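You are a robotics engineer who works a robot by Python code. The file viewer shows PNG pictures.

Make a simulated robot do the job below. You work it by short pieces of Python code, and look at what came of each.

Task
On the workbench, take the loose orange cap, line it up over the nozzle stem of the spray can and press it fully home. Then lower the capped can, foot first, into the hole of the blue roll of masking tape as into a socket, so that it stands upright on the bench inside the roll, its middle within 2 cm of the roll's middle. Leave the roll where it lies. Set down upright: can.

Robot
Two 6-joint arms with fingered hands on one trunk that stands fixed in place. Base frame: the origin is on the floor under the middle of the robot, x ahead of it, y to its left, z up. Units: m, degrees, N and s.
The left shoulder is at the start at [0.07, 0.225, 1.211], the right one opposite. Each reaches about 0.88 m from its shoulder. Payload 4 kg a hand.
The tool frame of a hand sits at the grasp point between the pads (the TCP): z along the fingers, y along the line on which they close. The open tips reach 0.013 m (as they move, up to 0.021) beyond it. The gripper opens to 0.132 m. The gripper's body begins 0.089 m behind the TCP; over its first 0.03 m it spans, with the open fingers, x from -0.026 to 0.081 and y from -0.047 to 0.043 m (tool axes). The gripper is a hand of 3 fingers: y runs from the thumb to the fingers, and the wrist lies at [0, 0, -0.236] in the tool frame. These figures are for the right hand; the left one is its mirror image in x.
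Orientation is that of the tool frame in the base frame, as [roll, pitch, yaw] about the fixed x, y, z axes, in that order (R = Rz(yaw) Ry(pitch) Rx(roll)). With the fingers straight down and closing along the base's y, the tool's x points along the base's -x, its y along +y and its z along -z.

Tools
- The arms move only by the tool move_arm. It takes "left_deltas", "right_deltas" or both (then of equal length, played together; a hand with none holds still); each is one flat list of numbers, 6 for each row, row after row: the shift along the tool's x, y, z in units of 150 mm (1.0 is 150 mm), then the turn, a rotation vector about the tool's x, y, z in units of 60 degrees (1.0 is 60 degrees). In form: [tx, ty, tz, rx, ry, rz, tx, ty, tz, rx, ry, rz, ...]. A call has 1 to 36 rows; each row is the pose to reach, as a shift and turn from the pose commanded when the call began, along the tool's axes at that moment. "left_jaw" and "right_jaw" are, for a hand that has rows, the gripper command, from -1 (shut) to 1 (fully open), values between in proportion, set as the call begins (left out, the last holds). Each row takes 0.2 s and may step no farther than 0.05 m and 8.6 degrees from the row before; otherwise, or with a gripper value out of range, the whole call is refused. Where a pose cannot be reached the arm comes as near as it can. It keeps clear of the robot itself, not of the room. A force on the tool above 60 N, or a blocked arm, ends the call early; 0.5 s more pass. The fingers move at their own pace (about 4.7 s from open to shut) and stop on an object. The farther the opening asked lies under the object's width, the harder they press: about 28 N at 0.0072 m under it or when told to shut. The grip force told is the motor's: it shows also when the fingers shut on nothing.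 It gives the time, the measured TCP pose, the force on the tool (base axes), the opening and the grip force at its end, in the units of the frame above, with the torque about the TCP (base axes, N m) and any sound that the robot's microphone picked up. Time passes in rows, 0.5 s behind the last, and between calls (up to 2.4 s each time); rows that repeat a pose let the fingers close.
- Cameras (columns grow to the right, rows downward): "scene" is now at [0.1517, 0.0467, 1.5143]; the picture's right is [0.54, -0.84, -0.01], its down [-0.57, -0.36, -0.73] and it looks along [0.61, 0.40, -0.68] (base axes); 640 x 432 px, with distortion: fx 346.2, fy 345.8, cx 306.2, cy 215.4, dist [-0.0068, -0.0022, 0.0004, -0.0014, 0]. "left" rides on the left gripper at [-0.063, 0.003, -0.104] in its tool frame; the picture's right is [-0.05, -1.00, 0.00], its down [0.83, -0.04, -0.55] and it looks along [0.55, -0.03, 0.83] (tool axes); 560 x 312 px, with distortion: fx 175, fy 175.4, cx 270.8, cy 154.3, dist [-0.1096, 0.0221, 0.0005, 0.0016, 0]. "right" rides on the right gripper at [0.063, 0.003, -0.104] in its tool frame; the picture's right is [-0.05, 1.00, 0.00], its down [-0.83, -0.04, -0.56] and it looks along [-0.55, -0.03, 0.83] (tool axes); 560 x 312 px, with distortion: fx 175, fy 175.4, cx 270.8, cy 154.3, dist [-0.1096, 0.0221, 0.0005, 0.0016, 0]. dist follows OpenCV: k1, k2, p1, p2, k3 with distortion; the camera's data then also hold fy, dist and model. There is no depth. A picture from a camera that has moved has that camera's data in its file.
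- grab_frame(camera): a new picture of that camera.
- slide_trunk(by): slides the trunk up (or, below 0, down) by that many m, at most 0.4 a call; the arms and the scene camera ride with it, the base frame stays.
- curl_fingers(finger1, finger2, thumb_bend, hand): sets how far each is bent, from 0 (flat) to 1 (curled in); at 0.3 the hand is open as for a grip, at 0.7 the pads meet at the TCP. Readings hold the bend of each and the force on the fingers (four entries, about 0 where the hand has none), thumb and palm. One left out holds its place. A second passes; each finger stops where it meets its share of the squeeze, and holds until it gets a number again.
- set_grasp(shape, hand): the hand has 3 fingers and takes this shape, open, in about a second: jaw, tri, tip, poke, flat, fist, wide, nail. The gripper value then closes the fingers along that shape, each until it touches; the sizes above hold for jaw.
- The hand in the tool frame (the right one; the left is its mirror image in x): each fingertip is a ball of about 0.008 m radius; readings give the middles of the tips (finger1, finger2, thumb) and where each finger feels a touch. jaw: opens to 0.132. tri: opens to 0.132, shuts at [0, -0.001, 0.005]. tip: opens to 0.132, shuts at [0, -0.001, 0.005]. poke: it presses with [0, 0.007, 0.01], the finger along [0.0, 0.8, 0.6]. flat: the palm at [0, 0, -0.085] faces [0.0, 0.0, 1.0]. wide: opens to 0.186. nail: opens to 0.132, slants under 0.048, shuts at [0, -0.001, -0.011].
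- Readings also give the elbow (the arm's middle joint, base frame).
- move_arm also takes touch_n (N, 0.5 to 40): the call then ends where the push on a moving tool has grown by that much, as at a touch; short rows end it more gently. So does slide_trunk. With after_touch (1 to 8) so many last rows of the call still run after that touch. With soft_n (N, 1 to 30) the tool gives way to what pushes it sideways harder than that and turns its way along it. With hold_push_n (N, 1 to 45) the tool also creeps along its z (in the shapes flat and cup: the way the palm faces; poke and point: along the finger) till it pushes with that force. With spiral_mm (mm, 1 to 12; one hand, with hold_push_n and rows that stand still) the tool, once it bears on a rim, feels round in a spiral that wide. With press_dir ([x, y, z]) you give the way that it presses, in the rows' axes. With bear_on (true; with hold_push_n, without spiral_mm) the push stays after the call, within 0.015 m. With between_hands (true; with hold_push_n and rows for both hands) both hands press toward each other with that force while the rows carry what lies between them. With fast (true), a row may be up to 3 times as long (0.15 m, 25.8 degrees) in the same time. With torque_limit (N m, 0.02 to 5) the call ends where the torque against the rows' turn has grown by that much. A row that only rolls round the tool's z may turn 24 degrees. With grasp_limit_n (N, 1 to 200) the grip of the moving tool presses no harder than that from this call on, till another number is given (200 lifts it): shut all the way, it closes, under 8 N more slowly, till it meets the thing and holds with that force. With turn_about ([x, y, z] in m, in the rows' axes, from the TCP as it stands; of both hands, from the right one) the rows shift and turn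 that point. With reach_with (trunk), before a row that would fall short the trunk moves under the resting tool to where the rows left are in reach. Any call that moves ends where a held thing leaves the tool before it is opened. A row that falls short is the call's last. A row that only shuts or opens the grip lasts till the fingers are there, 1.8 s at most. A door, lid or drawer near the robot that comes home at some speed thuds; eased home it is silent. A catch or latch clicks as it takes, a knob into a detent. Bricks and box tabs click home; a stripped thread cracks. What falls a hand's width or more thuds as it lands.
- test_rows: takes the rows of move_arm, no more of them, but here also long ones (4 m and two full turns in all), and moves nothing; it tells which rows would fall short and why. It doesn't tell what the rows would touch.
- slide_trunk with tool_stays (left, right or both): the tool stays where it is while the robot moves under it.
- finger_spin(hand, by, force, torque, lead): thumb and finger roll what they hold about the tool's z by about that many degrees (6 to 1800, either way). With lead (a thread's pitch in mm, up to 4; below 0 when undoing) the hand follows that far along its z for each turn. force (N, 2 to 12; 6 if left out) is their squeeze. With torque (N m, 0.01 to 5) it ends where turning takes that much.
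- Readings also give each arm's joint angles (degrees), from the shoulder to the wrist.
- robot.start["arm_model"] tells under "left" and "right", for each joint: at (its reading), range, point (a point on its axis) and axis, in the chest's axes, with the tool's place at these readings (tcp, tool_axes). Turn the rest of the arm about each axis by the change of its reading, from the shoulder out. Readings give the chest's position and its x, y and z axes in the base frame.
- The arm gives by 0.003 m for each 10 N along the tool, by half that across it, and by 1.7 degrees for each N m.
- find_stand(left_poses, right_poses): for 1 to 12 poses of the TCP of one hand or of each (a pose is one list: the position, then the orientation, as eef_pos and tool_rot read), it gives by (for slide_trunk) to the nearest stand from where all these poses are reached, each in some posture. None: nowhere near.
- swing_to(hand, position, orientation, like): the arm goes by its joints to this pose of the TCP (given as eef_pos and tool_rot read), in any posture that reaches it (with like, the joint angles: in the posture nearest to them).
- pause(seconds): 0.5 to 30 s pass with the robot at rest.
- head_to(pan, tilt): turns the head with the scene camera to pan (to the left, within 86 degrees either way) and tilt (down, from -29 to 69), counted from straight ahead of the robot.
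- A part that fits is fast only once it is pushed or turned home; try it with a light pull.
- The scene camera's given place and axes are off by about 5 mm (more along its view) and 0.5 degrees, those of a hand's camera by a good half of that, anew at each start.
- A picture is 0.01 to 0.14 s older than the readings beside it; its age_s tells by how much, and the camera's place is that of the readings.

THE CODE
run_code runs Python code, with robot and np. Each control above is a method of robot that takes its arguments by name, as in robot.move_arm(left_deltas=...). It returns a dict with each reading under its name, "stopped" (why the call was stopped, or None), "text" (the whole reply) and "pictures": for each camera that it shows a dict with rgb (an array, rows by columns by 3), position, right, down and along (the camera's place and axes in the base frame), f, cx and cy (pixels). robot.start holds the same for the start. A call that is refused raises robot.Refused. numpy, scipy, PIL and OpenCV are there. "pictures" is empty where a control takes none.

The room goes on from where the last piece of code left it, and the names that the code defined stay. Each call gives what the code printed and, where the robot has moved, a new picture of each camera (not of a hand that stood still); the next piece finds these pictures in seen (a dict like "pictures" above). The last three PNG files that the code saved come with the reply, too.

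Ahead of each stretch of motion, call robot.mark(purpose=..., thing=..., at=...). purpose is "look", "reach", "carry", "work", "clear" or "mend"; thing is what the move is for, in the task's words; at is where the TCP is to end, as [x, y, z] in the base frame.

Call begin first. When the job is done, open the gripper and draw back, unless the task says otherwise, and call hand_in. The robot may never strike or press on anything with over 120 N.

Request:
begin()

```text
The code runs in /workdir/runs/start0.
time_s: 0.0
left_eef_pos: [0.5477, 0.2244, 1.2052]
left_tool_rot: [-180.0, -0.1, -180.0]
left_contact_force: [-0.1, -0.8, -0.3]
left_wrist_torque: [0.02, 0.01, -0.01]
left_opening: 0.1319
left_finger_force: 0.0
left_shape: jaw
left_bend: [0.3, 0.3, 0.3]
left_finger forces: [0.0, 0.1, 0.0, 0.0, 0.1, 0.0]
left_fingertips: [[-0.0113, 0.0742, 0.0048], [0.0122, 0.0741, 0.0052], [-0.0009, -0.075, 0.0041]]
left_joint angles: [160.6, 0.0, 0.0, 85.5, 0.0, -74.0, 90.0]
left_elbow: [0.2065, 0.2255, 1.5048]
right_eef_pos: [0.5474, -0.2251, 1.24]
right_tool_rot: [-179.9, -0.1, -180.0]
right_contact_force: [0.1, 0.5, -0.9]
right_wrist_torque: [-0.06, 0.01, -0.01]
right_opening: 0.1319
right_finger_force: 0.1
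right_shape: jaw
right_bend: [0.3, 0.3, 0.3]
right_finger forces: [0.0, 0.0, 0.0, 0.0, 0.1, 0.0]
right_fingertips: [[0.0126, 0.0743, 0.0049], [-0.0121, 0.0739, 0.0057], [0.0001, -0.0744, 0.0041]]
right_joint angles: [161.4, 0.0, 0.0, 80.3, 0.0, -80.1, -90.0]
right_elbow: [0.2026, -0.2237, 1.5068]
trunk travel left (down, up): [-0.744, 0.096]
chest position: [0.023, -0.0, 1.2107]
chest axes: [[0.9998, 0.0, -0.0191], [0.0, 1.0, 0.0], [0.0191, 0.0, 0.9998]]
head pan, tilt: [32.7, 41.8]
at 0 s; pictures: scene, right, left
```

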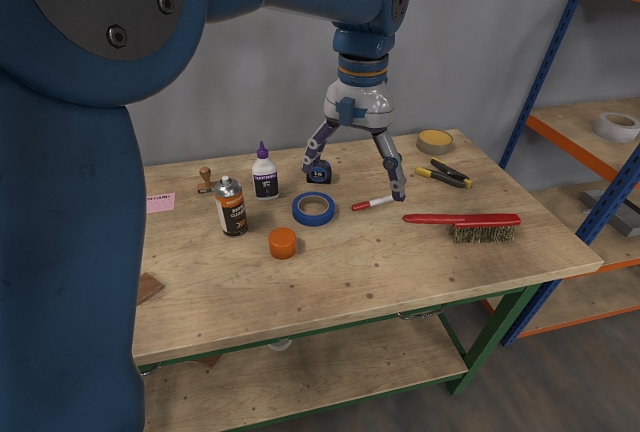

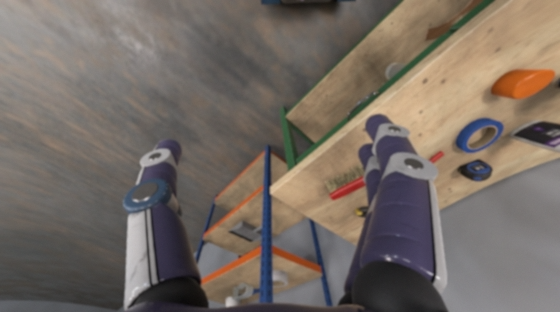

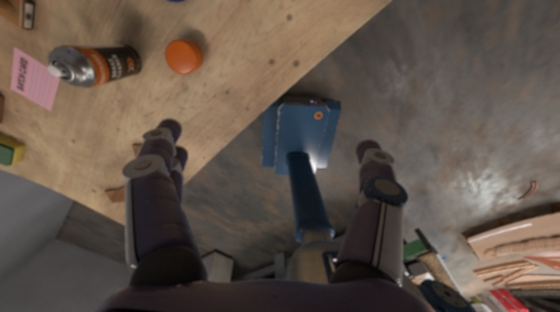

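```python
import cv2, json
from PIL import Image
s=robot.start
print(s.keys())
for k,p in s['pictures'].items():
    print(k,{a:(b if a!='rgb' else b.shape) for a,b in p.items()})
print(s['arm_model'])
def up(rgb,box,sc,name):
    x0,y0,x1,y1=box
    im=cv2.resize(rgb[y0:y1,x0:x1],None,fx=sc,fy=sc,interpolation=cv2.INTER_CUBIC)
    Image.fromarray(im).save(name)
up(s['pictures']['scene']['rgb'],(190,130,360,280),7,'a.png')
up(s['pictures']['left']['rgb'],(30,0,230,110),6,'b.png')
up(s['pictures']['right']['rgb'],(430,50,560,190),7,'c.png')
```

```text
dict_keys(['stopped', 'text', 'time_s', 'left_eef_pos', 'left_tool_rot', 'left_contact_force', 'left_wrist_torque', 'left_opening', 'left_finger_force', 'left_shape', 'left_bend', 'left_finger forces', 'left_fingertips', 'left_joint angles', 'left_elbow', 'right_eef_pos', 'right_tool_rot', 'right_contact_force', 'right_wrist_torque', 'right_opening', 'right_finger_force', 'right_shape', 'right_bend', 'right_finger forces', 'right_fingertips', 'right_joint angles', 'right_elbow', 'trunk travel left (down, up)', 'chest position', 'chest axes', 'head pan, tilt', 'pictures', 'arm_model'])
scene {'position': array([0.1517, 0.0467, 1.5143]), 'right': array([ 0.5405, -0.8413, -0.0103]), 'down': array([-0.5749, -0.3603, -0.7346]), 'along': array([ 0.6143,  0.403 , -0.6784]), 'f': 346.2, 'cx': 306.2, 'cy': 215.4, 'fy': 345.8, 'dist': array([-0.0068, -0.0022,  0.0004, -0.0014,  0.    ]), 'model': 'radial', 'age_s': 0.098, 'rgb': (432, 640, 3)}
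right {'position': array([ 0.4847, -0.2216,  1.3444]), 'right': array([ 5.060e-02,  9.987e-01, -9.000e-04]), 'down': array([ 0.8317, -0.0417,  0.5537]), 'along': array([ 0.5529, -0.0288, -0.8327]), 'f': 175.0, 'cx': 270.8, 'cy': 154.3, 'fy': 175.4, 'dist': array([-0.1096,  0.0221,  0.0005,  0.0016,  0.    ]), 'model': 'radial', 'age_s': 0.085, 'rgb': (312, 560, 3)}
left {'position': array([0.6095, 0.2284, 1.3095]), 'right': array([ 0.0517, -0.9987,  0.0012]), 'down': array([-0.8303, -0.0424,  0.5557]), 'along': array([-0.5549, -0.0297, -0.8313]), 'f': 175.0, 'cx': 270.8, 'cy': 154.3, 'fy': 175.4, 'dist': array([-0.1096,  0.0221,  0.0005,  0.0016,  0.    ]), 'model': 'radial', 'age_s': 0.115, 'rgb': (312, 560, 3)}
{'left': {'at': [160.57, 0.0, 0.0, 85.55, 0.0, -74.0, 90.0], 'range': [[-66.0, 170.0], [-23.0, 147.0], [0.0, 0.0], [2.0, 144.0], [-164.0, 164.0], [-115.0, 115.0], [-172.0, 172.0]], 'point': [[0.0468, 0.155, 0.0013], [0.0468, 0.225, 0.0013], [0.0772, 0.225, 0.0932], [0.1768, 0.225, 0.2981], [0.2826, 0.225, 0.3028], [0.4921, 0.225, 0.251], [0.4942, 0.225, 0.1961]], 'axis': [[0.0, -1.0, 0.0], [-0.9492, 0.0, 0.3146], [0.0, 0.0, 0.0], [0.0, 1.0, -0.0001], [-0.9708, 0.0, 0.24], [0.0, -1.0, 0.0], [-0.0368, 0.0, 0.9993]], 'slides': [False, False, False, False, False, False, False], 'tcp': [0.5008, 0.225, 0.0149], 'tool_axes': [[-0.9993, 0.0, -0.0368], [0.0, 1.0, 0.0], [0.0368, 0.0, -0.9993]]}, 'right': {'at': [161.42, 0.0, 0.0, 80.3, 0.0, -80.1, -90.0], 'range': [[-66.0, 170.0], [-23.0, 147.0], [0.0, 0.0], [2.0, 144.0], [-164.0, 164.0], [-115.0, 115.0], [-172.0, 172.0]], 'point': [[0.0468, -0.155, 0.0013], [0.0468, -0.225, 0.0013], [0.0759, -0.225, 0.0936], [0.1723, -0.225, 0.3], [0.277, -0.225, 0.3159], [0.4909, -0.225, 0.2867], [0.4929, -0.225, 0.2317]], 'axis': [[0.0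, -1.0, 0.0], [0.9538, 0.0, -0.3005], [0.0, 0.0, 0.0], [0.0, 1.0, 0.0], [0.9908, 0.0, -0.1355], [0.0, -1.0, 0.0], [0.0368, 0.0, -0.9993]], 'slides': [False, False, False, False, False, False, False], 'tcp': [0.4996, -0.225, 0.0505], 'tool_axes': [[-0.9993, 0.0001, -0.0368], [0.0001, 1.0, 0.0], [0.0368, 0.0, -0.9993]]}}
at 0 s; pictures: a.png, b.png, c.png
```

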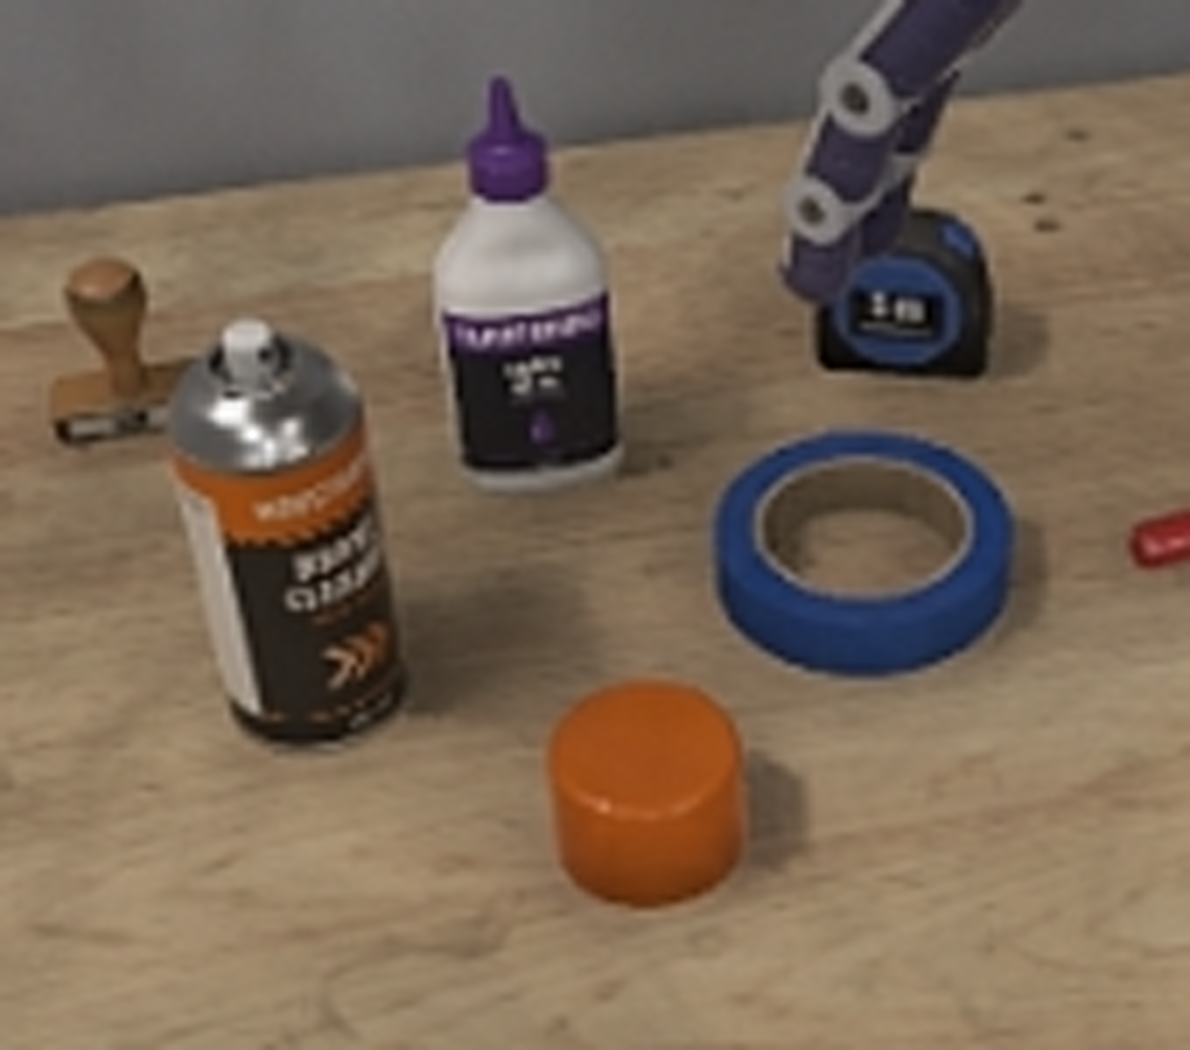

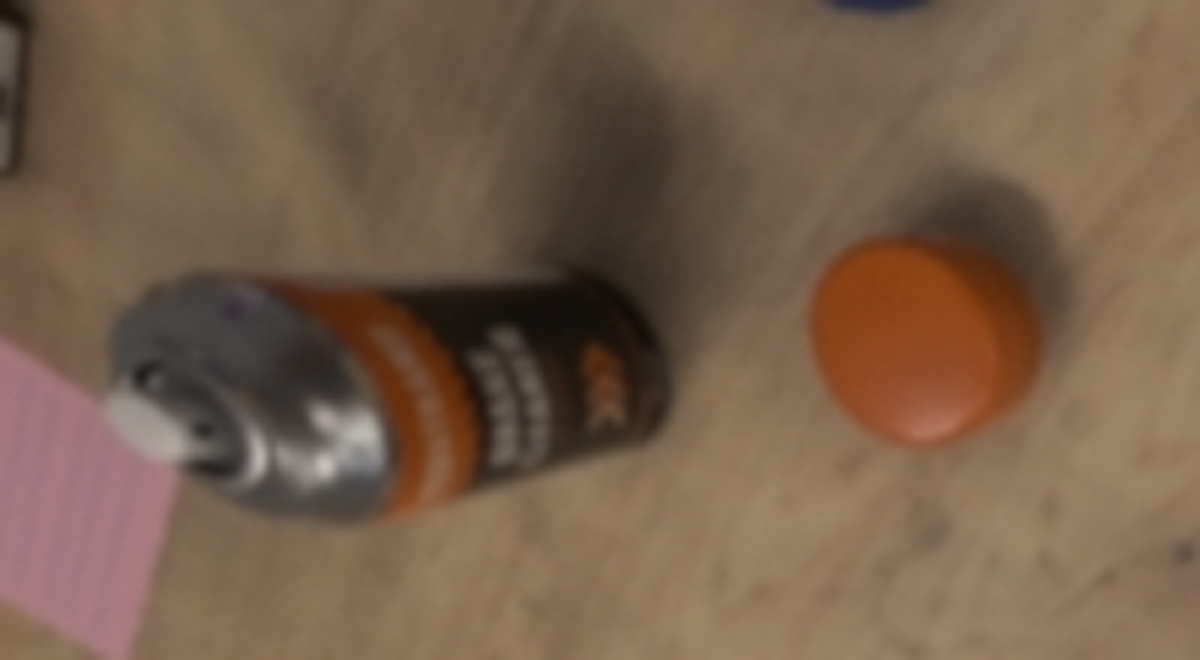

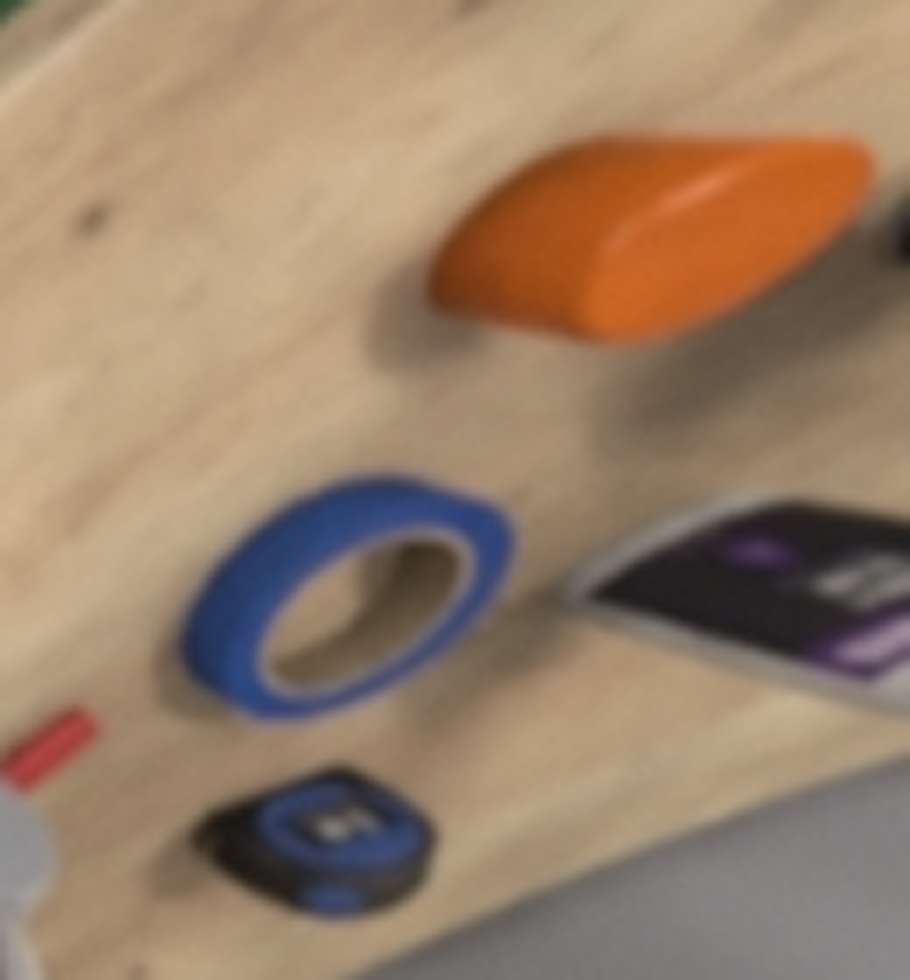

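```python
from scipy.spatial.transform import Rotation as Rot
from scipy.optimize import least_squares
def Kof(p): return np.array([[p['f'],0,p['cx']],[0,p['fy'],p['cy']],[0,0,1.]])
def Rc(p):
    M=np.array([p['right'],p['down'],p['along']]); u,_,v=np.linalg.svd(M); return u@v
def proj(p,X):
    X=np.atleast_2d(np.array(X,float)); c=(X-p['position'])@Rc(p).T
    uv,_=cv2.projectPoints(c,np.zeros(3),np.zeros(3),Kof(p),np.array(p['dist'],float)); return uv.reshape(-1,2)
def ray(p,uv):
    n=cv2.undistortPointsIter(np.array([[uv]],float),Kof(p),np.array(p['dist'],float),None,None,(3,100,1e-10)).ravel()
    d=Rc(p).T@np.array([n[0],n[1],1]); return d/np.linalg.norm(d)
def onz(p,uv,z):
    d=ray(p,uv); return p['position']+d*(z-p['position'][2])/d[2]
def tri(obs):
    A=np.zeros((3,3));b=np.zeros(3)
    for p,uv in obs:
        d=ray(p,uv);M=np.eye(3)-np.outer(d,d);A+=M;b+=M@p['position']
    X=np.linalg.solve(A,b); return X,[np.round(proj(p,X)[0]-uv,1) for p,uv in obs]
def avg(cam,n=8):
    ps=[robot.grab_frame(camera=cam)['pictures'][cam] for i in range(n)]
    p=dict(ps[0]); p['rgb']=np.mean([q['rgb'].astype(float) for q in ps],0).round().astype(np.uint8); return p
S0=avg('scene');L0=avg('left');R0=avg('right')
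print(S0['position'],L0['position'],L0['along'])
f=lambda x0,y0,sc,x,y:(x0+(x+.5)/sc-.5,y0+(y+.5)/sc-.5)
a=lambda x,y:f(190,130,7,x,y); b=lambda x,y:f(30,0,6,x,y); c=lambda x,y:f(430,50,7,x,y)
print('captop',tri([(S0,a(645,746)),(L0,b(903,342)),(R0,c(730,240))]))
print('captop',tri([(S0,a(645,746)),(L0,b(903,342))]))
print('nozzle',tri([(S0,a(246,332)),(L0,b(135,420))]))
print('roll',tri([(S0,a(864,527)),(R0,c(367,612))]))
up(S0['rgb'],(120,100,640,400),3,'a.png')
up(L0['rgb'],(0,0,400,250),3,'b.png')
up(R0['rgb'],(260,0,560,250),4,'c.png')
```

```text
[0.1517 0.0467 1.5143] [0.6095 0.2284 1.3095] [-0.5549 -0.0297 -0.8313]
captop (array([0.58046844, 0.39856222, 0.94463913]), [array([-1.1, -1. ]), array([1.4, 0.7]), array([-1.6,  0.7])])
captop (array([0.58201707, 0.39965028, 0.94150513]), [array([-1. , -0.6]), array([ 1.4, -0.3])])
nozzle (array([0.57426672, 0.53947203, 1.06070603]), [array([-0.6, -1. ]), array([2.8, 0.1])])
roll (array([0.72853393, 0.40337371, 0.92731277]), [array([ 0.1, -0.6]), array([-0.3, -0.5])])
at 0 s; pictures: a.png, b.png, c.png
```

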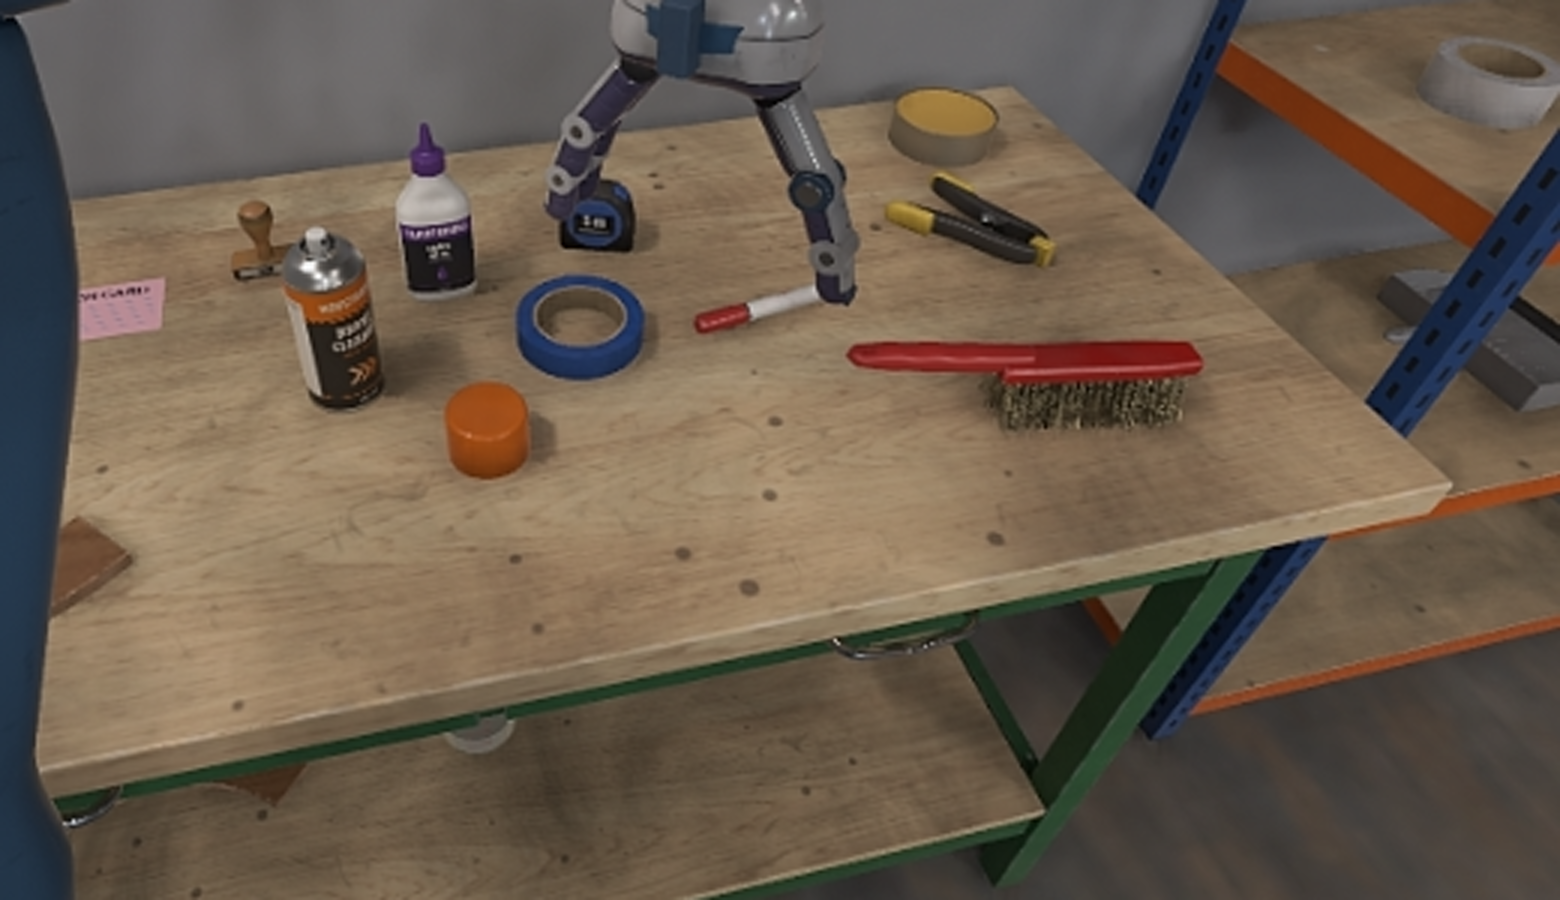

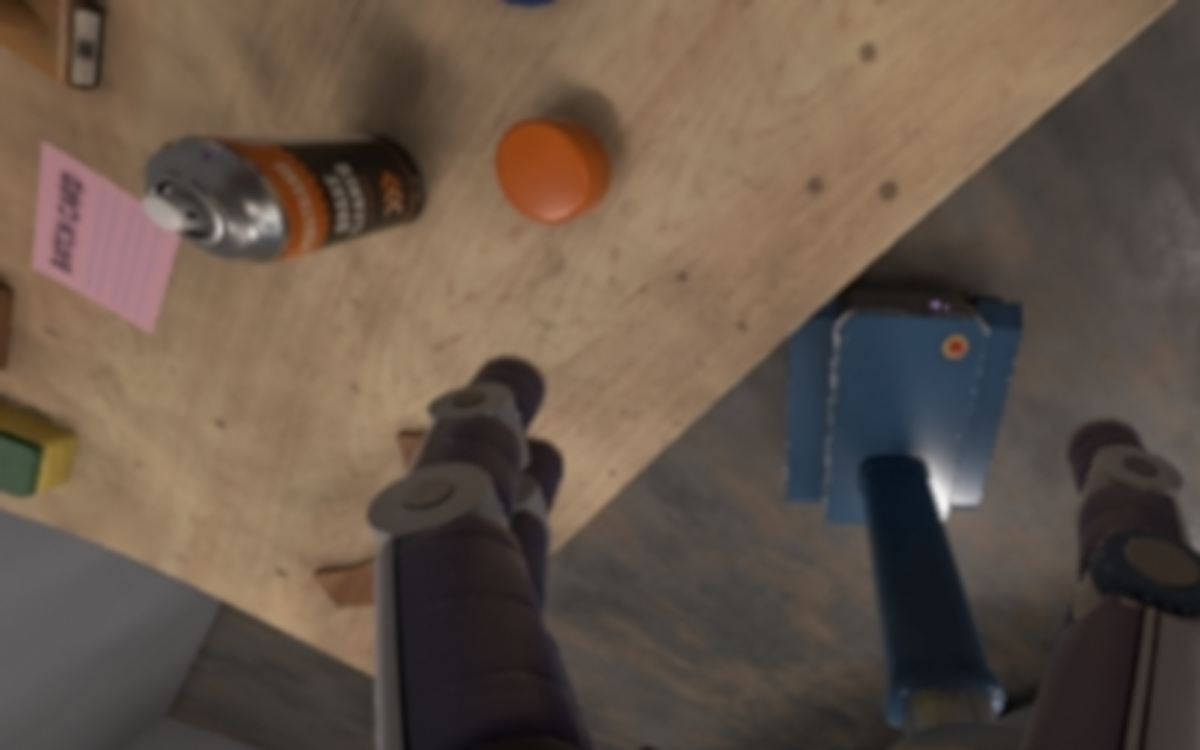

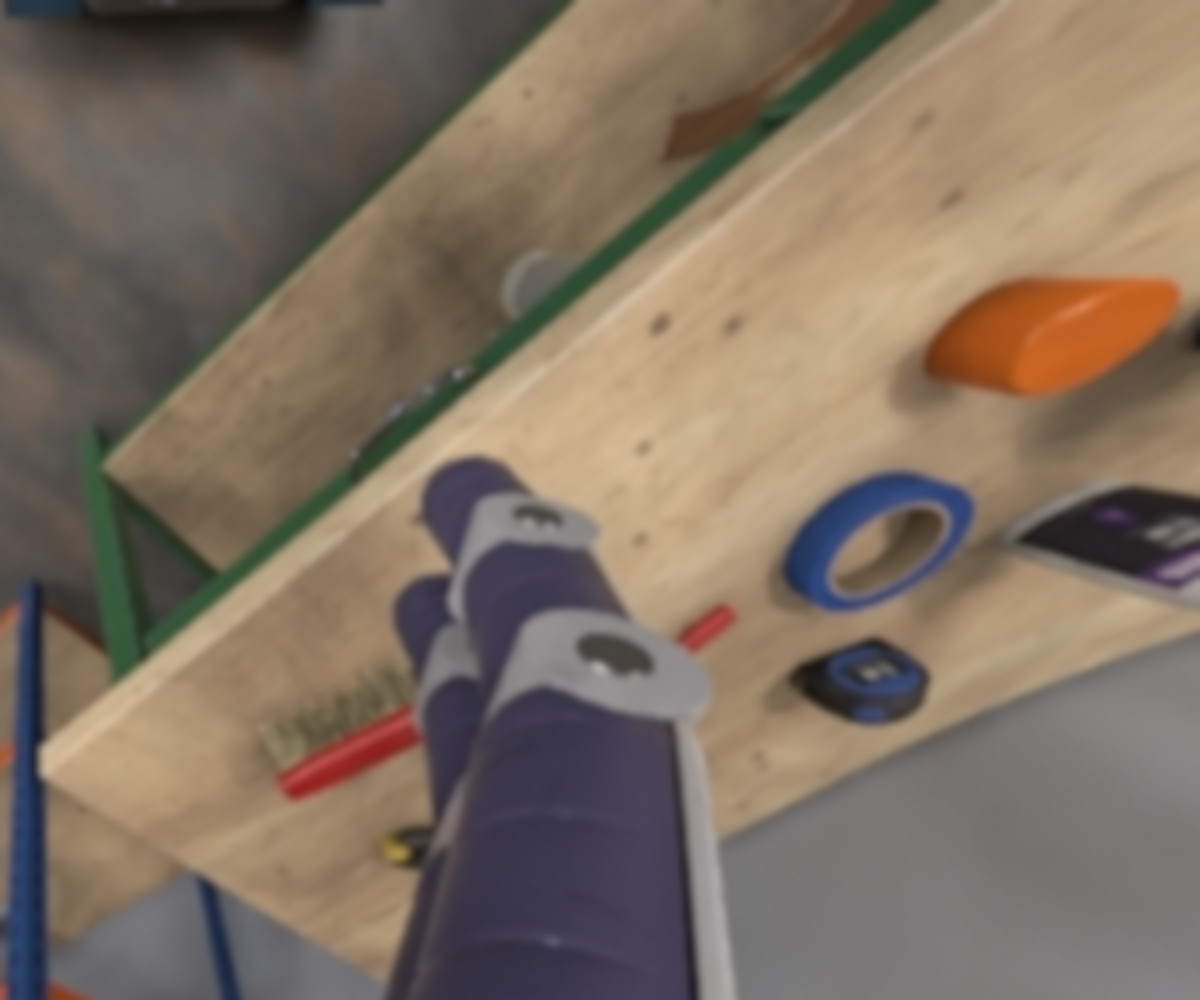

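```python
def blob(p,uv,r=4):
    g=p['rgb'].astype(float).mean(2); x,y=uv
    for it in range(4):
        xi,yi=int(round(x)),int(round(y))
        Y,X=np.mgrid[yi-r-1:yi+r+2,xi-r-1:xi+r+2]; P=g[Y,X]; d=np.hypot(X-x,Y-y)
        m=(d>r-1)
        A=np.c_[np.ones(m.sum()),X[m],Y[m]]; co=np.linalg.lstsq(A,P[m],rcond=None)[0]
        w=(co[0]+co[1]*X+co[2]*Y-P)*(d<=r); w=np.clip(w-0.35*w.max(),0,None)
        x,y=(w*X).sum()/w.sum(),(w*Y).sum()/w.sum()
    return np.array([x,y])
ks=dict(A=(683,553),B=(749,588),C=(769,495),D=(775,421),E=(515,559),F=(538,628),G=(237,705))
kl=dict(A=(815,185),B=(888,190),C=(868,51),E=(682,276),F=(742,325),G=(613,473))
kr=dict(A=(733,325),B=(659,324),C=(643,447),D=(640,540),E=(952,199),F=(922,120))
KS={k:blob(S0,f(120,100,3,*v)) for k,v in ks.items()}
KL={k:blob(L0,f(0,0,3,*v)) for k,v in kl.items()}
KR={k:blob(R0,f(260,0,4,*v)) for k,v in kr.items()}
for k in KS:
    o=[(S0,KS[k])]+([(L0,KL[k])] if k in KL else [])+([(R0,KR[k])] if k in KR else [])
    print(k,tri(o), tri(o[:2])[0].round(4))
for z in (0.89,0.90):
  print(z,[ (n,onz(S0,f(120,100,3,*uv),z).round(3)) for n,uv in dict(can=(346,385),glue=(441,283),tape=(597,240),stamp=(262,268),c1=(1450,485),e=(50,770),b1=(1015,88),b2=(80,202)).items()])
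```

```text
A (array([0.57349904, 0.22292746, 0.8969014 ]), [array([-1.3, -0.7]), array([ 1.1, -0.2]), array([-0.3, -0.1])]) [0.5737 0.2228 0.895 ]
B (array([0.57294975, 0.17006683, 0.89648648]), [array([-1.3, -0.7]), array([ 1. , -0.1]), array([-0.4, -0.2])]) [0.5732 0.1697 0.8942]
C (array([0.65734086, 0.19281955, 0.89558916]), [array([-1.3, -0.7]), array([ 1.3, -0.3]), array([-0.4, -0.3])]) [0.6581 0.1926 0.8926]
D (array([0.72847984, 0.21741414, 0.89954419]), [array([ 0. , -0.7]), array([-0.3, -0.5])]) [0.7285 0.2174 0.8995]
E (array([0.50466758, 0.32210719, 0.89837618]), [array([-1.2, -0.7]), array([ 1.1, -0.2]), array([-0.3,  0.1])]) [0.5048 0.3222 0.8976]
F (array([0.46600135, 0.27672166, 0.89821264]), [array([-1.2, -0.7]), array([ 0.9, -0. ]), array([-0.6,  0.2])]) [0.4662 0.2768 0.8968]
G (array([0.31619604, 0.40637359, 0.89866717]), [array([-0.8, -0.6]), array([ 0.7, -0.2])]) [0.3162 0.4064 0.8987]
0.89 [('can', array([0.58 , 0.546, 0.89 ])), ('glue', array([0.733, 0.562, 0.89 ])), ('tape', array([0.87 , 0.471, 0.89 ])), ('stamp', array([0.659, 0.724, 0.89 ])), ('c1', array([ 0.951, -0.25 ,  0.89 ])), ('e', array([0.225, 0.476, 0.89 ])), ('b1', array([1.399, 0.201, 0.89 ])), ('b2', array([0.639, 0.968, 0.89 ]))]
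0.9 [('can', array([0.573, 0.538, 0.9  ])), ('glue', array([0.724, 0.554, 0.9  ])), ('tape', array([0.858, 0.464, 0.9  ])), ('stamp', array([0.651, 0.713, 0.9  ])), ('c1', array([ 0.938, -0.246,  0.9  ])), ('e', array([0.224, 0.469, 0.9  ])), ('b1', array([1.379, 0.198, 0.9  ])), ('b2', array([0.631, 0.953, 0.9  ]))]
at 0 s; pictures: none, as the robot has not moved
```

```python
def Rtool(yaw,tilt):
    # hand down, fingers leaning outward by tilt toward azimuth yaw
    return Rot.from_euler('z',yaw,degrees=True)*Rot.from_euler('y',-tilt,degrees=True)*Rot.from_matrix(np.diag([-1.,1,-1]))
eul=lambda R:R.as_euler('xyz',degrees=True)
def pose(r,h='left'): return np.array(r[h+'_eef_pos']),Rot.from_euler('xyz',r[h+'_tool_rot'],degrees=True)
def row(p0,R0_,p,R): return list(R0_.inv().apply(np.array(p)-p0)/0.15)+list((R0_.inv()*R).as_rotvec(degrees=True)/60)
P0,Q0=pose(robot.start)
for nm,p,yaw in (('cap',[0.581,0.399,0.93],19),('can',[0.574,0.54,1.11],32),('roll',[0.7285,0.403,1.10],15),('roll',[0.7285,0.403,1.04],15)):
    for t in (0,10,15,20,30):
        r=robot.test_rows(left_deltas=row(P0,Q0,p,Rtool(yaw,t)))
        print(nm,p[2],t,r['text'][:300])
def draw(p,curves,box,sc,name,pts=()):
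    x0,y0,x1,y1=box
    im=cv2.resize(p['rgb'][y0:y1,x0:x1],None,fx=sc,fy=sc,interpolation=cv2.INTER_CUBIC).copy()
    for C in curves:
        uv=(proj(p,C)-[x0,y0]+.5)*sc-.5
        for u in uv: cv2.circle(im,tuple(int(v) for v in np.round(u)),1,(0,255,0),-1)
    for X in pts:
        u=(proj(p,X)[0]-[x0,y0]+.5)*sc-.5; cv2.drawMarker(im,tuple(int(v) for v in np.round(u)),(255,255,0),cv2.MARKER_CROSS,12,1)
    Image.fromarray(im).save(name)
tips=[P0+Q0.apply(t) for t in robot.start['left_fingertips']]
draw(S0,[],(280,20,430,220),6,'a.png',tips+[P0,P0+Q0.apply([0,0,-0.085]),P0+Q0.apply([0,0,-0.236])])
draw(L0,[],(100,100,440,312),4,'b.png',tips+[P0])
```

```text
cap 0.93 0 every row is in reach
left fingertips at the last pose, as now bent (base frame): [[0.566, 0.473, 0.925], [0.543, 0.466, 0.925], [0.603, 0.329, 0.926]]
cap 0.93 10 every row is in reach
left fingertips at the last pose, as now bent (base frame): [[0.567, 0.474, 0.927], [0.544, 0.466, 0.923], [0.604, 0.329, 0.926]]
cap 0.93 15 every row is in reach
left fingertips at the last pose, as now bent (base frame): [[0.567, 0.474, 0.928], [0.545, 0.466, 0.922], [0.604, 0.329, 0.926]]
cap 0.93 20 every row is in reach
left fingertips at the last pose, as now bent (base frame): [[0.567, 0.474, 0.929], [0.546, 0.466, 0.921], [0.605, 0.329, 0.926]]
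cap 0.93 30 left hand would fall short: row 1 (row 1: joint 6 at its end (1 is at the shoulder); short by 0.019 m and 3.0 degrees; another posture of the arm reaches the last pose; with reach_with the robot looks for a place from which the rows are in reach)
left fingertips at the last pose, as now bent (base f
can 1.11 0 every row is in reach
left fingertips at the last pose, as now bent (base frame): [[0.542, 0.61, 1.105], [0.522, 0.597, 1.105], [0.611, 0.477, 1.106]]
can 1.11 10 every row is in reach
left fingertips at the last pose, as now bent (base frame): [[0.543, 0.61, 1.107], [0.523, 0.598, 1.103], [0.612, 0.477, 1.106]]
can 1.11 15 every row is in reach
left fingertips at the last pose, as now bent (base frame): [[0.543, 0.61, 1.108], [0.524, 0.598, 1.102], [0.612, 0.478, 1.106]]
can 1.11 20 every row is in reach
left fingertips at the last pose, as now bent (base frame): [[0.543, 0.61, 1.109], [0.524, 0.598, 1.101], [0.612, 0.478, 1.106]]
can 1.11 30 every row is in reach
left fingertips at the last pose, as now bent (base frame): [[0.543, 0.61, 1.111], [0.526, 0.599, 1.099], [0.613, 0.478, 1.107]]
roll 1.1 0 left hand would fall short: row 1 (row 1: the arm is stretched; short by 0.07 m and 4.0 degrees; no clear posture reaches the last pose from here; it does with the tool turned by [8.0, -29.0, 0.0] degrees about the base axes; with reach_with the robot looks for a place from which the rows are in rea
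roll 1.1 10 left hand would fall short: row 1 (row 1: the arm is stretched; short by 0.015 m and 1.0 degrees; the last pose is in reach with the trunk moved by 0.05 m; with reach_with the robot looks for a place from which the rows are in reach)
left fingertips at the last pose, as now bent (base frame): [[0.71
roll 1.1 15 every row is in reach
left fingertips at the last pose, as now bent (base frame): [[0.719, 0.478, 1.099], [0.697, 0.472, 1.092], [0.746, 0.331, 1.096]]
roll 1.1 20 every row is in reach
left fingertips at the last pose, as now bent (base frame): [[0.719, 0.478, 1.1], [0.698, 0.473, 1.091], [0.747, 0.332, 1.097]]
roll 1.1 30 every row is in reach
left fingertips at the last pose, as now bent (base frame): [[0.719, 0.478, 1.102], [0.699, 0.473, 1.09], [0.747, 0.332, 1.097]]
roll 1.04 0 left hand would fall short: row 1 (row 1: the arm is stretched; short by 0.064 m and 3.0 degrees; no clear posture reaches the last pose from here; it does with the tool turned by [8.0, -29.0, 0.0] degrees about the base axes; with reach_with the robot looks for a place from which the rows are in re
roll 1.04 10 every row is in reach
left fingertips at the last pose, as now bent (base frame): [[0.719, 0.478, 1.037], [0.696, 0.472, 1.033], [0.746, 0.331, 1.036]]
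roll 1.04 15 every row is in reach
left fingertips at the last pose, as now bent (base frame): [[0.719, 0.478, 1.039], [0.697, 0.472, 1.032], [0.746, 0.331, 1.036]]
roll 1.04 20 every row is in reach
left fingertips at the last pose, as now bent (base frame): [[0.719, 0.478, 1.04], [0.698, 0.473, 1.031], [0.747, 0.332, 1.037]]
roll 1.04 30 every row is in reach
left fingertips at the last pose, as now bent (base frame): [[0.719, 0.478, 1.042], [0.699, 0.473, 1.03], [0.747, 0.332, 1.037]]
at 0 s; pictures: scene, a.png, b.png
```

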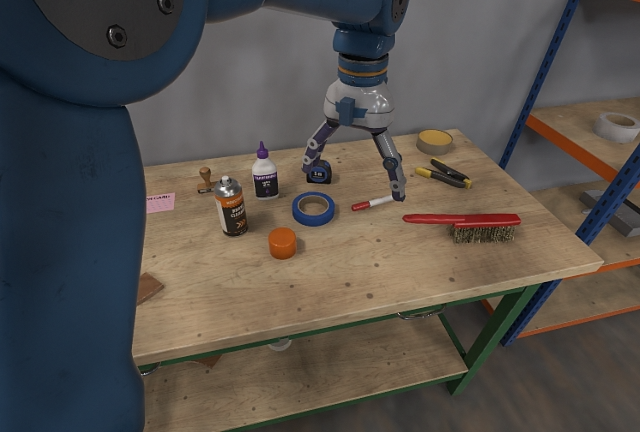

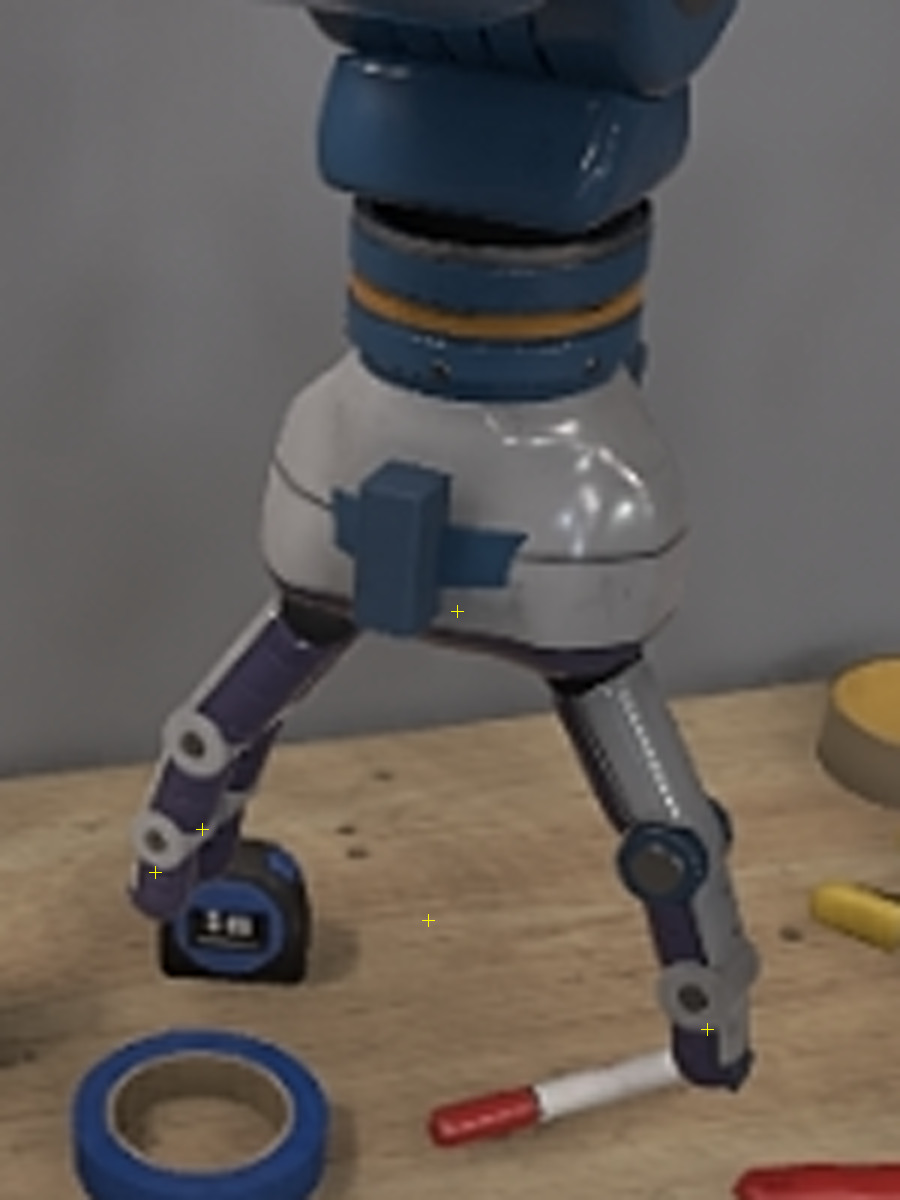

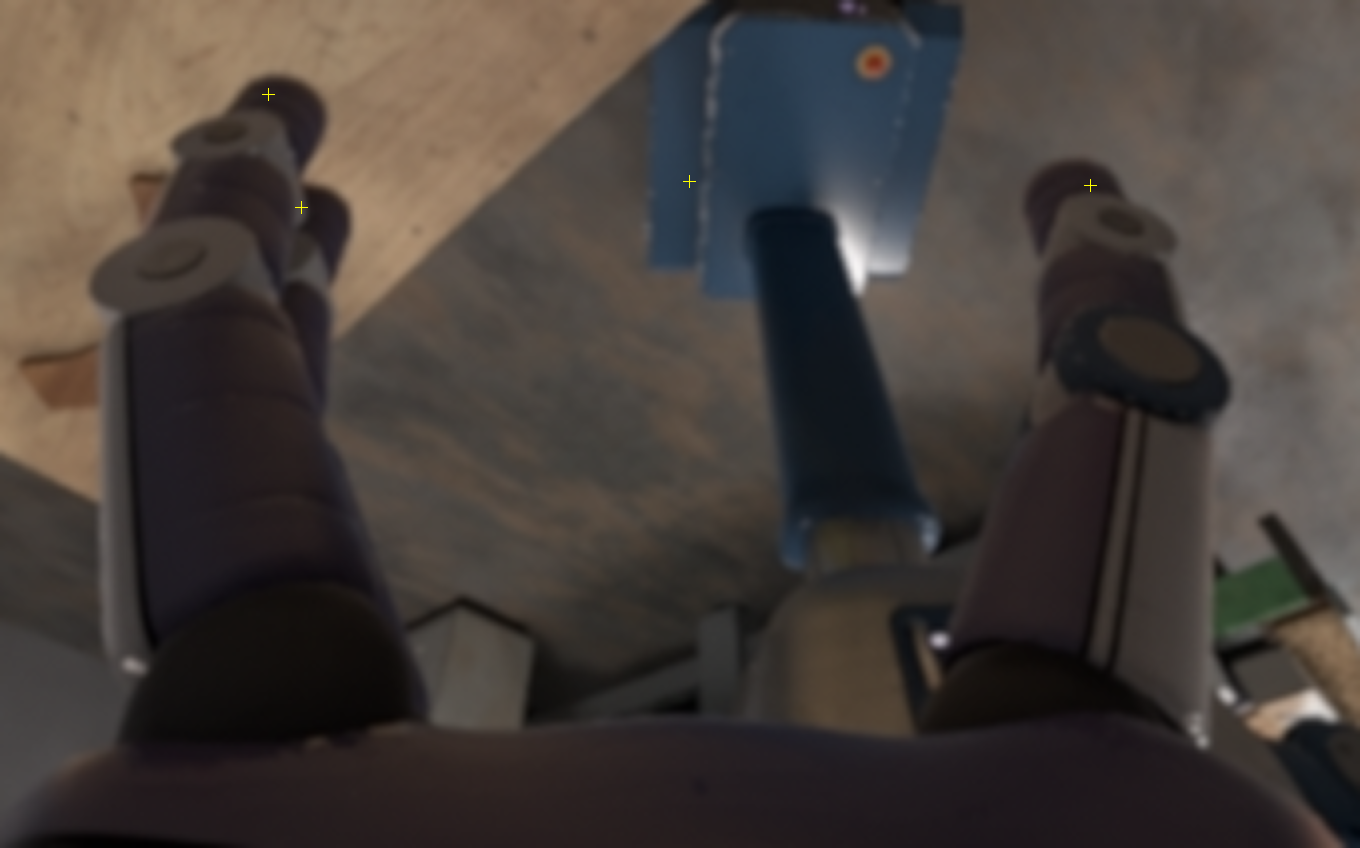

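```python
AM=robot.start['arm_model']['left']
pts=np.array(AM['point']);axs=np.array(AM['axis']);q0=np.array(AM['at'])
CA=np.array(robot.start['chest axes']).T; CP=np.array(robot.start['chest position'])
off=CA.T@(P0-CP)-np.array(AM['tcp']); print(off)
pts2=pts.copy(); pts2[5:]+=off
def fk(q,dz=0):
    R=np.eye(3);t=np.zeros(3);J=[]
    for i in range(7):
        J.append(CP+[0,0,dz]+CA@(R@pts2[i]+t))
        if i==2: continue
        Ri=Rot.from_rotvec(axs[i]/np.linalg.norm(axs[i])*np.radians(q[i]-q0[i])).as_matrix()
        t=R@(pts2[i]-Ri@pts2[i])+t; R=R@Ri
    return CP+[0,0,dz]+CA@(R@(np.array(AM['tcp'])+off)+t),Rot.from_matrix(CA@R@CA.T)*Q0,J
def ik(p,R,qi,dz=0):
    def e(x):
        q=np.insert(x,2,0);a,b,_=fk(q,dz);return np.r_[(a-p)*10,(b*R.inv()).as_rotvec()]
    r=least_squares(e,np.delete(qi,2));return np.insert(r.x,2,0),np.linalg.norm(r.fun)
def follow(q,way,n=8,dz=0):
    from scipy.spatial.transform import Slerp
    for p,R in way:
        a,b,_=fk(q,dz);sl=Slerp([0,1],Rot.concatenate([b,R]))
        for u in np.linspace(0,1,n+1)[1:]: q,e=ik(a+(np.array(p)-a)*u,sl(u),q,dz)
        print('  ',np.round(p,3),q.round(0),round(e,3),fk(q,dz)[2][3].round(2))
    return q
qc=follow(q0,[([0.581,0.399,0.935],Rtool(20,0)),([0.574,0.54,1.11],Rtool(20,0)),([0.574,0.54,1.06],Rtool(20,0))])
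for dz in (0,-0.15):
 for yaw,t in ((30,35),(30,50),(0,40),(0,50),(-20,45),(60,45)):
    print(dz,yaw,t)
    follow(qc,[([0.574,0.54,0.99],Rtool(yaw,t)),([0.7285,0.403,1.04],Rtool(yaw-15,t)),([0.7285,0.403,0.99],Rtool(yaw-15,t))],dz=dz)
def intool(p,uv,x,P,Q):
    o=Q.inv().apply(p['position']-P);d=Q.inv().apply(ray(p,uv));return o+d*(x-o[0])/d[0]
for uv,x in (((222,131),-.021),((170,258),-.023),((1122,222),-.010),((1148,348),-.013),((280,680),-.012),((1040,720),0)):
    print(intool(L0,f(100,100,4,*uv),x,P0,Q0).round(3))
for uv,x in (((155,840),.021),((191,743),.023),((692,997),.010),((657,866),.013),((325,615),.012),((595,665),0)):
    print(intool(S0,f(280,20,6,uv[0]-3,uv[1]-20),x,P0,Q0).round(3))
```

```text
[ 0.02390011 -0.0006     -0.01037713]
   [0.581 0.399 0.935] [132.  26.   0.  83. -23. -47. 106.] 0.0 [0.31 0.37 1.38]
   [0.574 0.54  1.11 ] [142.  37.   0.  60. -29. -77.  92.] 0.0 [0.25 0.42 1.4 ]
   [0.574 0.54  1.06 ] [140.  39.   0.  63. -30. -71.  93.] 0.0 [0.26 0.43 1.38]
0 30 35
   [0.574 0.54  0.99 ] [ 160.   66.    0.  104. -109.  -43.  157.] 0.0 [0.14 0.52 1.32]
   [0.728 0.403 1.04 ] [136.  20.   0.  81. -37. -20. 117.] 0.0 [0.3  0.34 1.41]
   [0.728 0.403 0.99 ] [131.  20.   0.  81. -42. -15. 123.] 0.0 [0.32 0.34 1.39]
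0 30 50
   [0.574 0.54  0.99 ] [ 169.   89.    0.  113. -143.  -57.  164.] 0.034 [0.1  0.55 1.21]
   [0.728 0.403 1.04 ] [ 216.  156.    0.   95. -169.  -81.  103.] 0.0 [0.27 0.35 0.99]
   [0.728 0.403 0.99 ] [ 211.  157.    0.   93. -169.  -75.  104.] 0.0 [0.25 0.35 0.97]
0 0 40
   [0.574 0.54  0.99 ] [176.  89.   0.  96. -95. -50.  98.] 0.116 [0.1  0.55 1.21]
   [0.728 0.403 1.04 ] [136.  31.   0.  78.  14. -23.  34.] 0.0 [0.28 0.39 1.39]
   [0.728 0.403 0.99 ] [130.  31.   0.  77.  26. -19.  22.] 0.0 [0.3  0.39 1.36]
0 0 50
   [0.574 0.54  0.99 ] [174.  89.   0.  97. -96. -47. 100.] 0.267 [0.1  0.55 1.21]
   [0.728 0.403 1.04 ] [ 217.  143.    0.   85. -131.  -74.   74.] 0.0 [0.25 0.42 1.02]
   [0.728 0.403 0.99 ] [ 212.  144.    0.   84. -130.  -69.   72.] 0.0 [0.23 0.41 1.01]
0 -20 45
   [0.574 0.54  0.99 ] [173.  89.   0.  84. -60. -48.  50.] 0.107 [0.1  0.55 1.21]
   [0.728 0.403 1.04 ] [129.  35.   0.  67.  32. -42.   2.] 0.0 [0.29 0.41 1.35]
   [0.728 0.403 0.99 ] [123.  35.   0.  66.  39. -40.  -6.] 0.0 [0.31 0.41 1.33]
0 60 45
   [0.574 0.54  0.99 ] [ 143.   38.    0.  105. -113.  -49.  212.] 0.0 [0.25 0.42 1.4 ]
   [0.728 0.403 1.04 ] [132.   8.   0.  82. -75. -32. 188.] 0.0 [0.33 0.27 1.4 ]
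   [0.728 0.403 0.99 ] [126.   8.   0.  81. -83. -31. 197.] 0.0 [0.35 0.27 1.38]
-0.15 30 35
   [0.574 0.54  0.99 ] [175.  58.   0. 101. -86. -54. 141.] 0.0 [0.11 0.5  1.23]
   [0.728 0.403 1.04 ] [147.  18.   0.  73. -25. -38. 105.] 0.0 [0.26 0.33 1.3 ]
   [0.728 0.403 0.99 ] [145.  19.   0.  77. -29. -32. 108.] 0.0 [0.27 0.33 1.29]
-0.15 30 50
   [0.574 0.54  0.99 ] [ 193.   89.    0.  113. -125.  -72.  146.] 0.026 [0.1  0.55 1.07]
   [0.728 0.403 1.04 ] [153.  21.   0.  89. -61. -18. 138.] 0.0 [0.23 0.34 1.32]
   [0.728 0.403 0.99 ] [149.  22.   0.  92. -83. -14. 159.] 0.0 [0.25 0.35 1.3 ]
-0.15 0 40
   [0.574 0.54  0.99 ] [197.  89.   0.  96. -92. -68.  97.] 0.039 [0.1  0.55 1.07]
   [0.728 0.403 1.04 ] [148.  28.   0.  71.   1. -39.  51.] 0.0 [0.25 0.38 1.28]
   [0.728 0.403 0.99 ] [145.  30.   0.  75.   2. -33.  48.] 0.0 [0.26 0.39 1.27]
-0.15 0 50
   [0.574 0.54  0.99 ] [197.  89.   0.  96. -92. -66.  97.] 0.198 [0.1  0.55 1.07]
   [0.728 0.403 1.04 ] [152.  34.   0.  80.   8. -26.  41.] 0.0 [0.22 0.4  1.28]
   [0.728 0.403 0.99 ] [148.  35.   0.  83.  14. -21.  32.] 0.0 [0.23 0.41 1.27]
-0.15 -20 45
   [0.574 0.54  0.99 ] [196.  89.   0.  86. -71. -67.  63.] 0.058 [0.1  0.55 1.07]
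   [0.728 0.403 1.04 ] [ 250.  147.    0.   61. -128. -100.   52.] 0.0 [0.33 0.4  0.99]
   [0.728 0.403 0.99 ] [ 242.  146.    0.   65. -125.  -96.   52.] 0.0 [0.32 0.41 0.96]
-0.15 60 45
   [0.574 0.54  0.99 ] [162.  37.   0. 103. -94. -56. 188.] 0.0 [0.18 0.42 1.3 ]
   [0.728 0.403 1.04 ] [145.   7.   0.  76. -54. -42. 162.] 0.0 [0.28 0.27 1.3 ]
   [0.728 0.403 0.99 ] [141.   8.   0.  79. -60. -38. 170.] 0.0 [0.29 0.27 1.29]
[-0.021  0.061 -0.028]
[-0.023  0.049 -0.056]
[-0.01  -0.063 -0.023]
[-0.013 -0.048 -0.052]
[-0.012  0.028 -0.086]
[ 0.    -0.028 -0.083]
[ 0.021  0.069 -0.017]
[ 0.023  0.057 -0.05 ]
[ 0.01  -0.071 -0.017]
[ 0.013 -0.059 -0.05 ]
[ 0.012  0.028 -0.087]
[ 0.    -0.033 -0.086]
at 0 s; pictures: none, as the robot has not moved
```

```python
from scipy.spatial.transform import Slerp
CMD=[P0.copy(),Q0]
LOG=[]
def show(r):
    for k in ('stopped','time_s','left_eef_pos','left_tool_rot','left_contact_force','left_wrist_torque','left_opening','left_finger_force','left_finger forces','left_fingertips','left_joint angles','chest position'):
        print(k,r.get(k))
def path_rows(ctrl,R1,step=0.03,astep=6,n=None,ease=True):
    p0,Ra=CMD; C=[p0]+[np.array(c,float) for c in ctrl]
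    def bez(u):
        P=C
        while len(P)>1: P=[a*(1-u)+b*u for a,b in zip(P[:-1],P[1:])]
        return P[0]
    U=np.linspace(0,1,200);B=np.array([bez(u) for u in U]);Sx=np.r_[0,np.cumsum(np.linalg.norm(np.diff(B,axis=0),axis=1))]
    ang=np.degrees((Ra.inv()*R1).magnitude())
    if n is None: n=max(2,int(np.ceil(max(Sx[-1]/step,ang/astep)*(1.4 if ease else 1))))
    sl=Slerp([0,1],Rot.concatenate([Ra,R1]));rows=[]
    for t in np.linspace(0,1,n+1)[1:]:
        e=(0.2*t+0.8*(3*t*t-2*t**3)) if ease else t; e=min(e,1)
        u=np.interp(e*Sx[-1],Sx,U) if Sx[-1]>1e-6 else e
        rows+=row(p0,Ra,bez(u),sl(e))
    return [float(v) for v in rows],C[-1]
def go(ctrl,R1,step=0.03,n=None,ease=True,hold=0,**kw):
    rows,pe=path_rows(ctrl,R1,step,n=n,ease=ease); rows+=rows[-6:]*hold
    t=robot.test_rows(left_deltas=rows)['text']
    if not t.startswith('every row'): print(t); return None
    r=robot.move_arm(left_deltas=rows,**kw); LOG.append(r)
    if r['stopped'] is None: CMD[0],CMD[1]=pe,R1
    else: CMD[0],CMD[1]=pose(r)[0],R1
    show(r); return r
TILT=17
w=[0.572,0.380,1.10]
robot.mark(purpose='reach',thing='orange cap',at=[0.577,0.398,0.938])
r=go([[0.562,0.33,1.19],w],Rtool(19,TILT),left_jaw=0.55)
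V=[(L0,P0,Q0)]
L1=avg('left');V.append((L1,)+pose(r));S1=avg('scene')
up(L1['rgb'],(0,0,560,312),3,'a.png')
```

```text
stopped None
time_s 3.2
left_eef_pos [0.5697, 0.3791, 1.1009]
left_tool_rot [-179.7, 17.1, -161.1]
left_contact_force [-0.4, -0.6, -0.9]
left_wrist_torque [0.0, -0.03, -0.01]
left_opening 0.1017
left_finger_force 0.1
left_finger forces [0.0, 0.0, 0.1, 0.1, 0.0, 0.1]
left_fingertips [[-0.0116, 0.0585, 0.0059], [0.012, 0.0587, 0.006], [0.0002, -0.0585, 0.0038]]
left_joint angles [161.3, 28.0, 0.0, 102.6, -41.2, -44.2, 122.2]
chest position [0.0228, 0.0001, 1.2107]
at 3 s; pictures: scene, left, a.png
```

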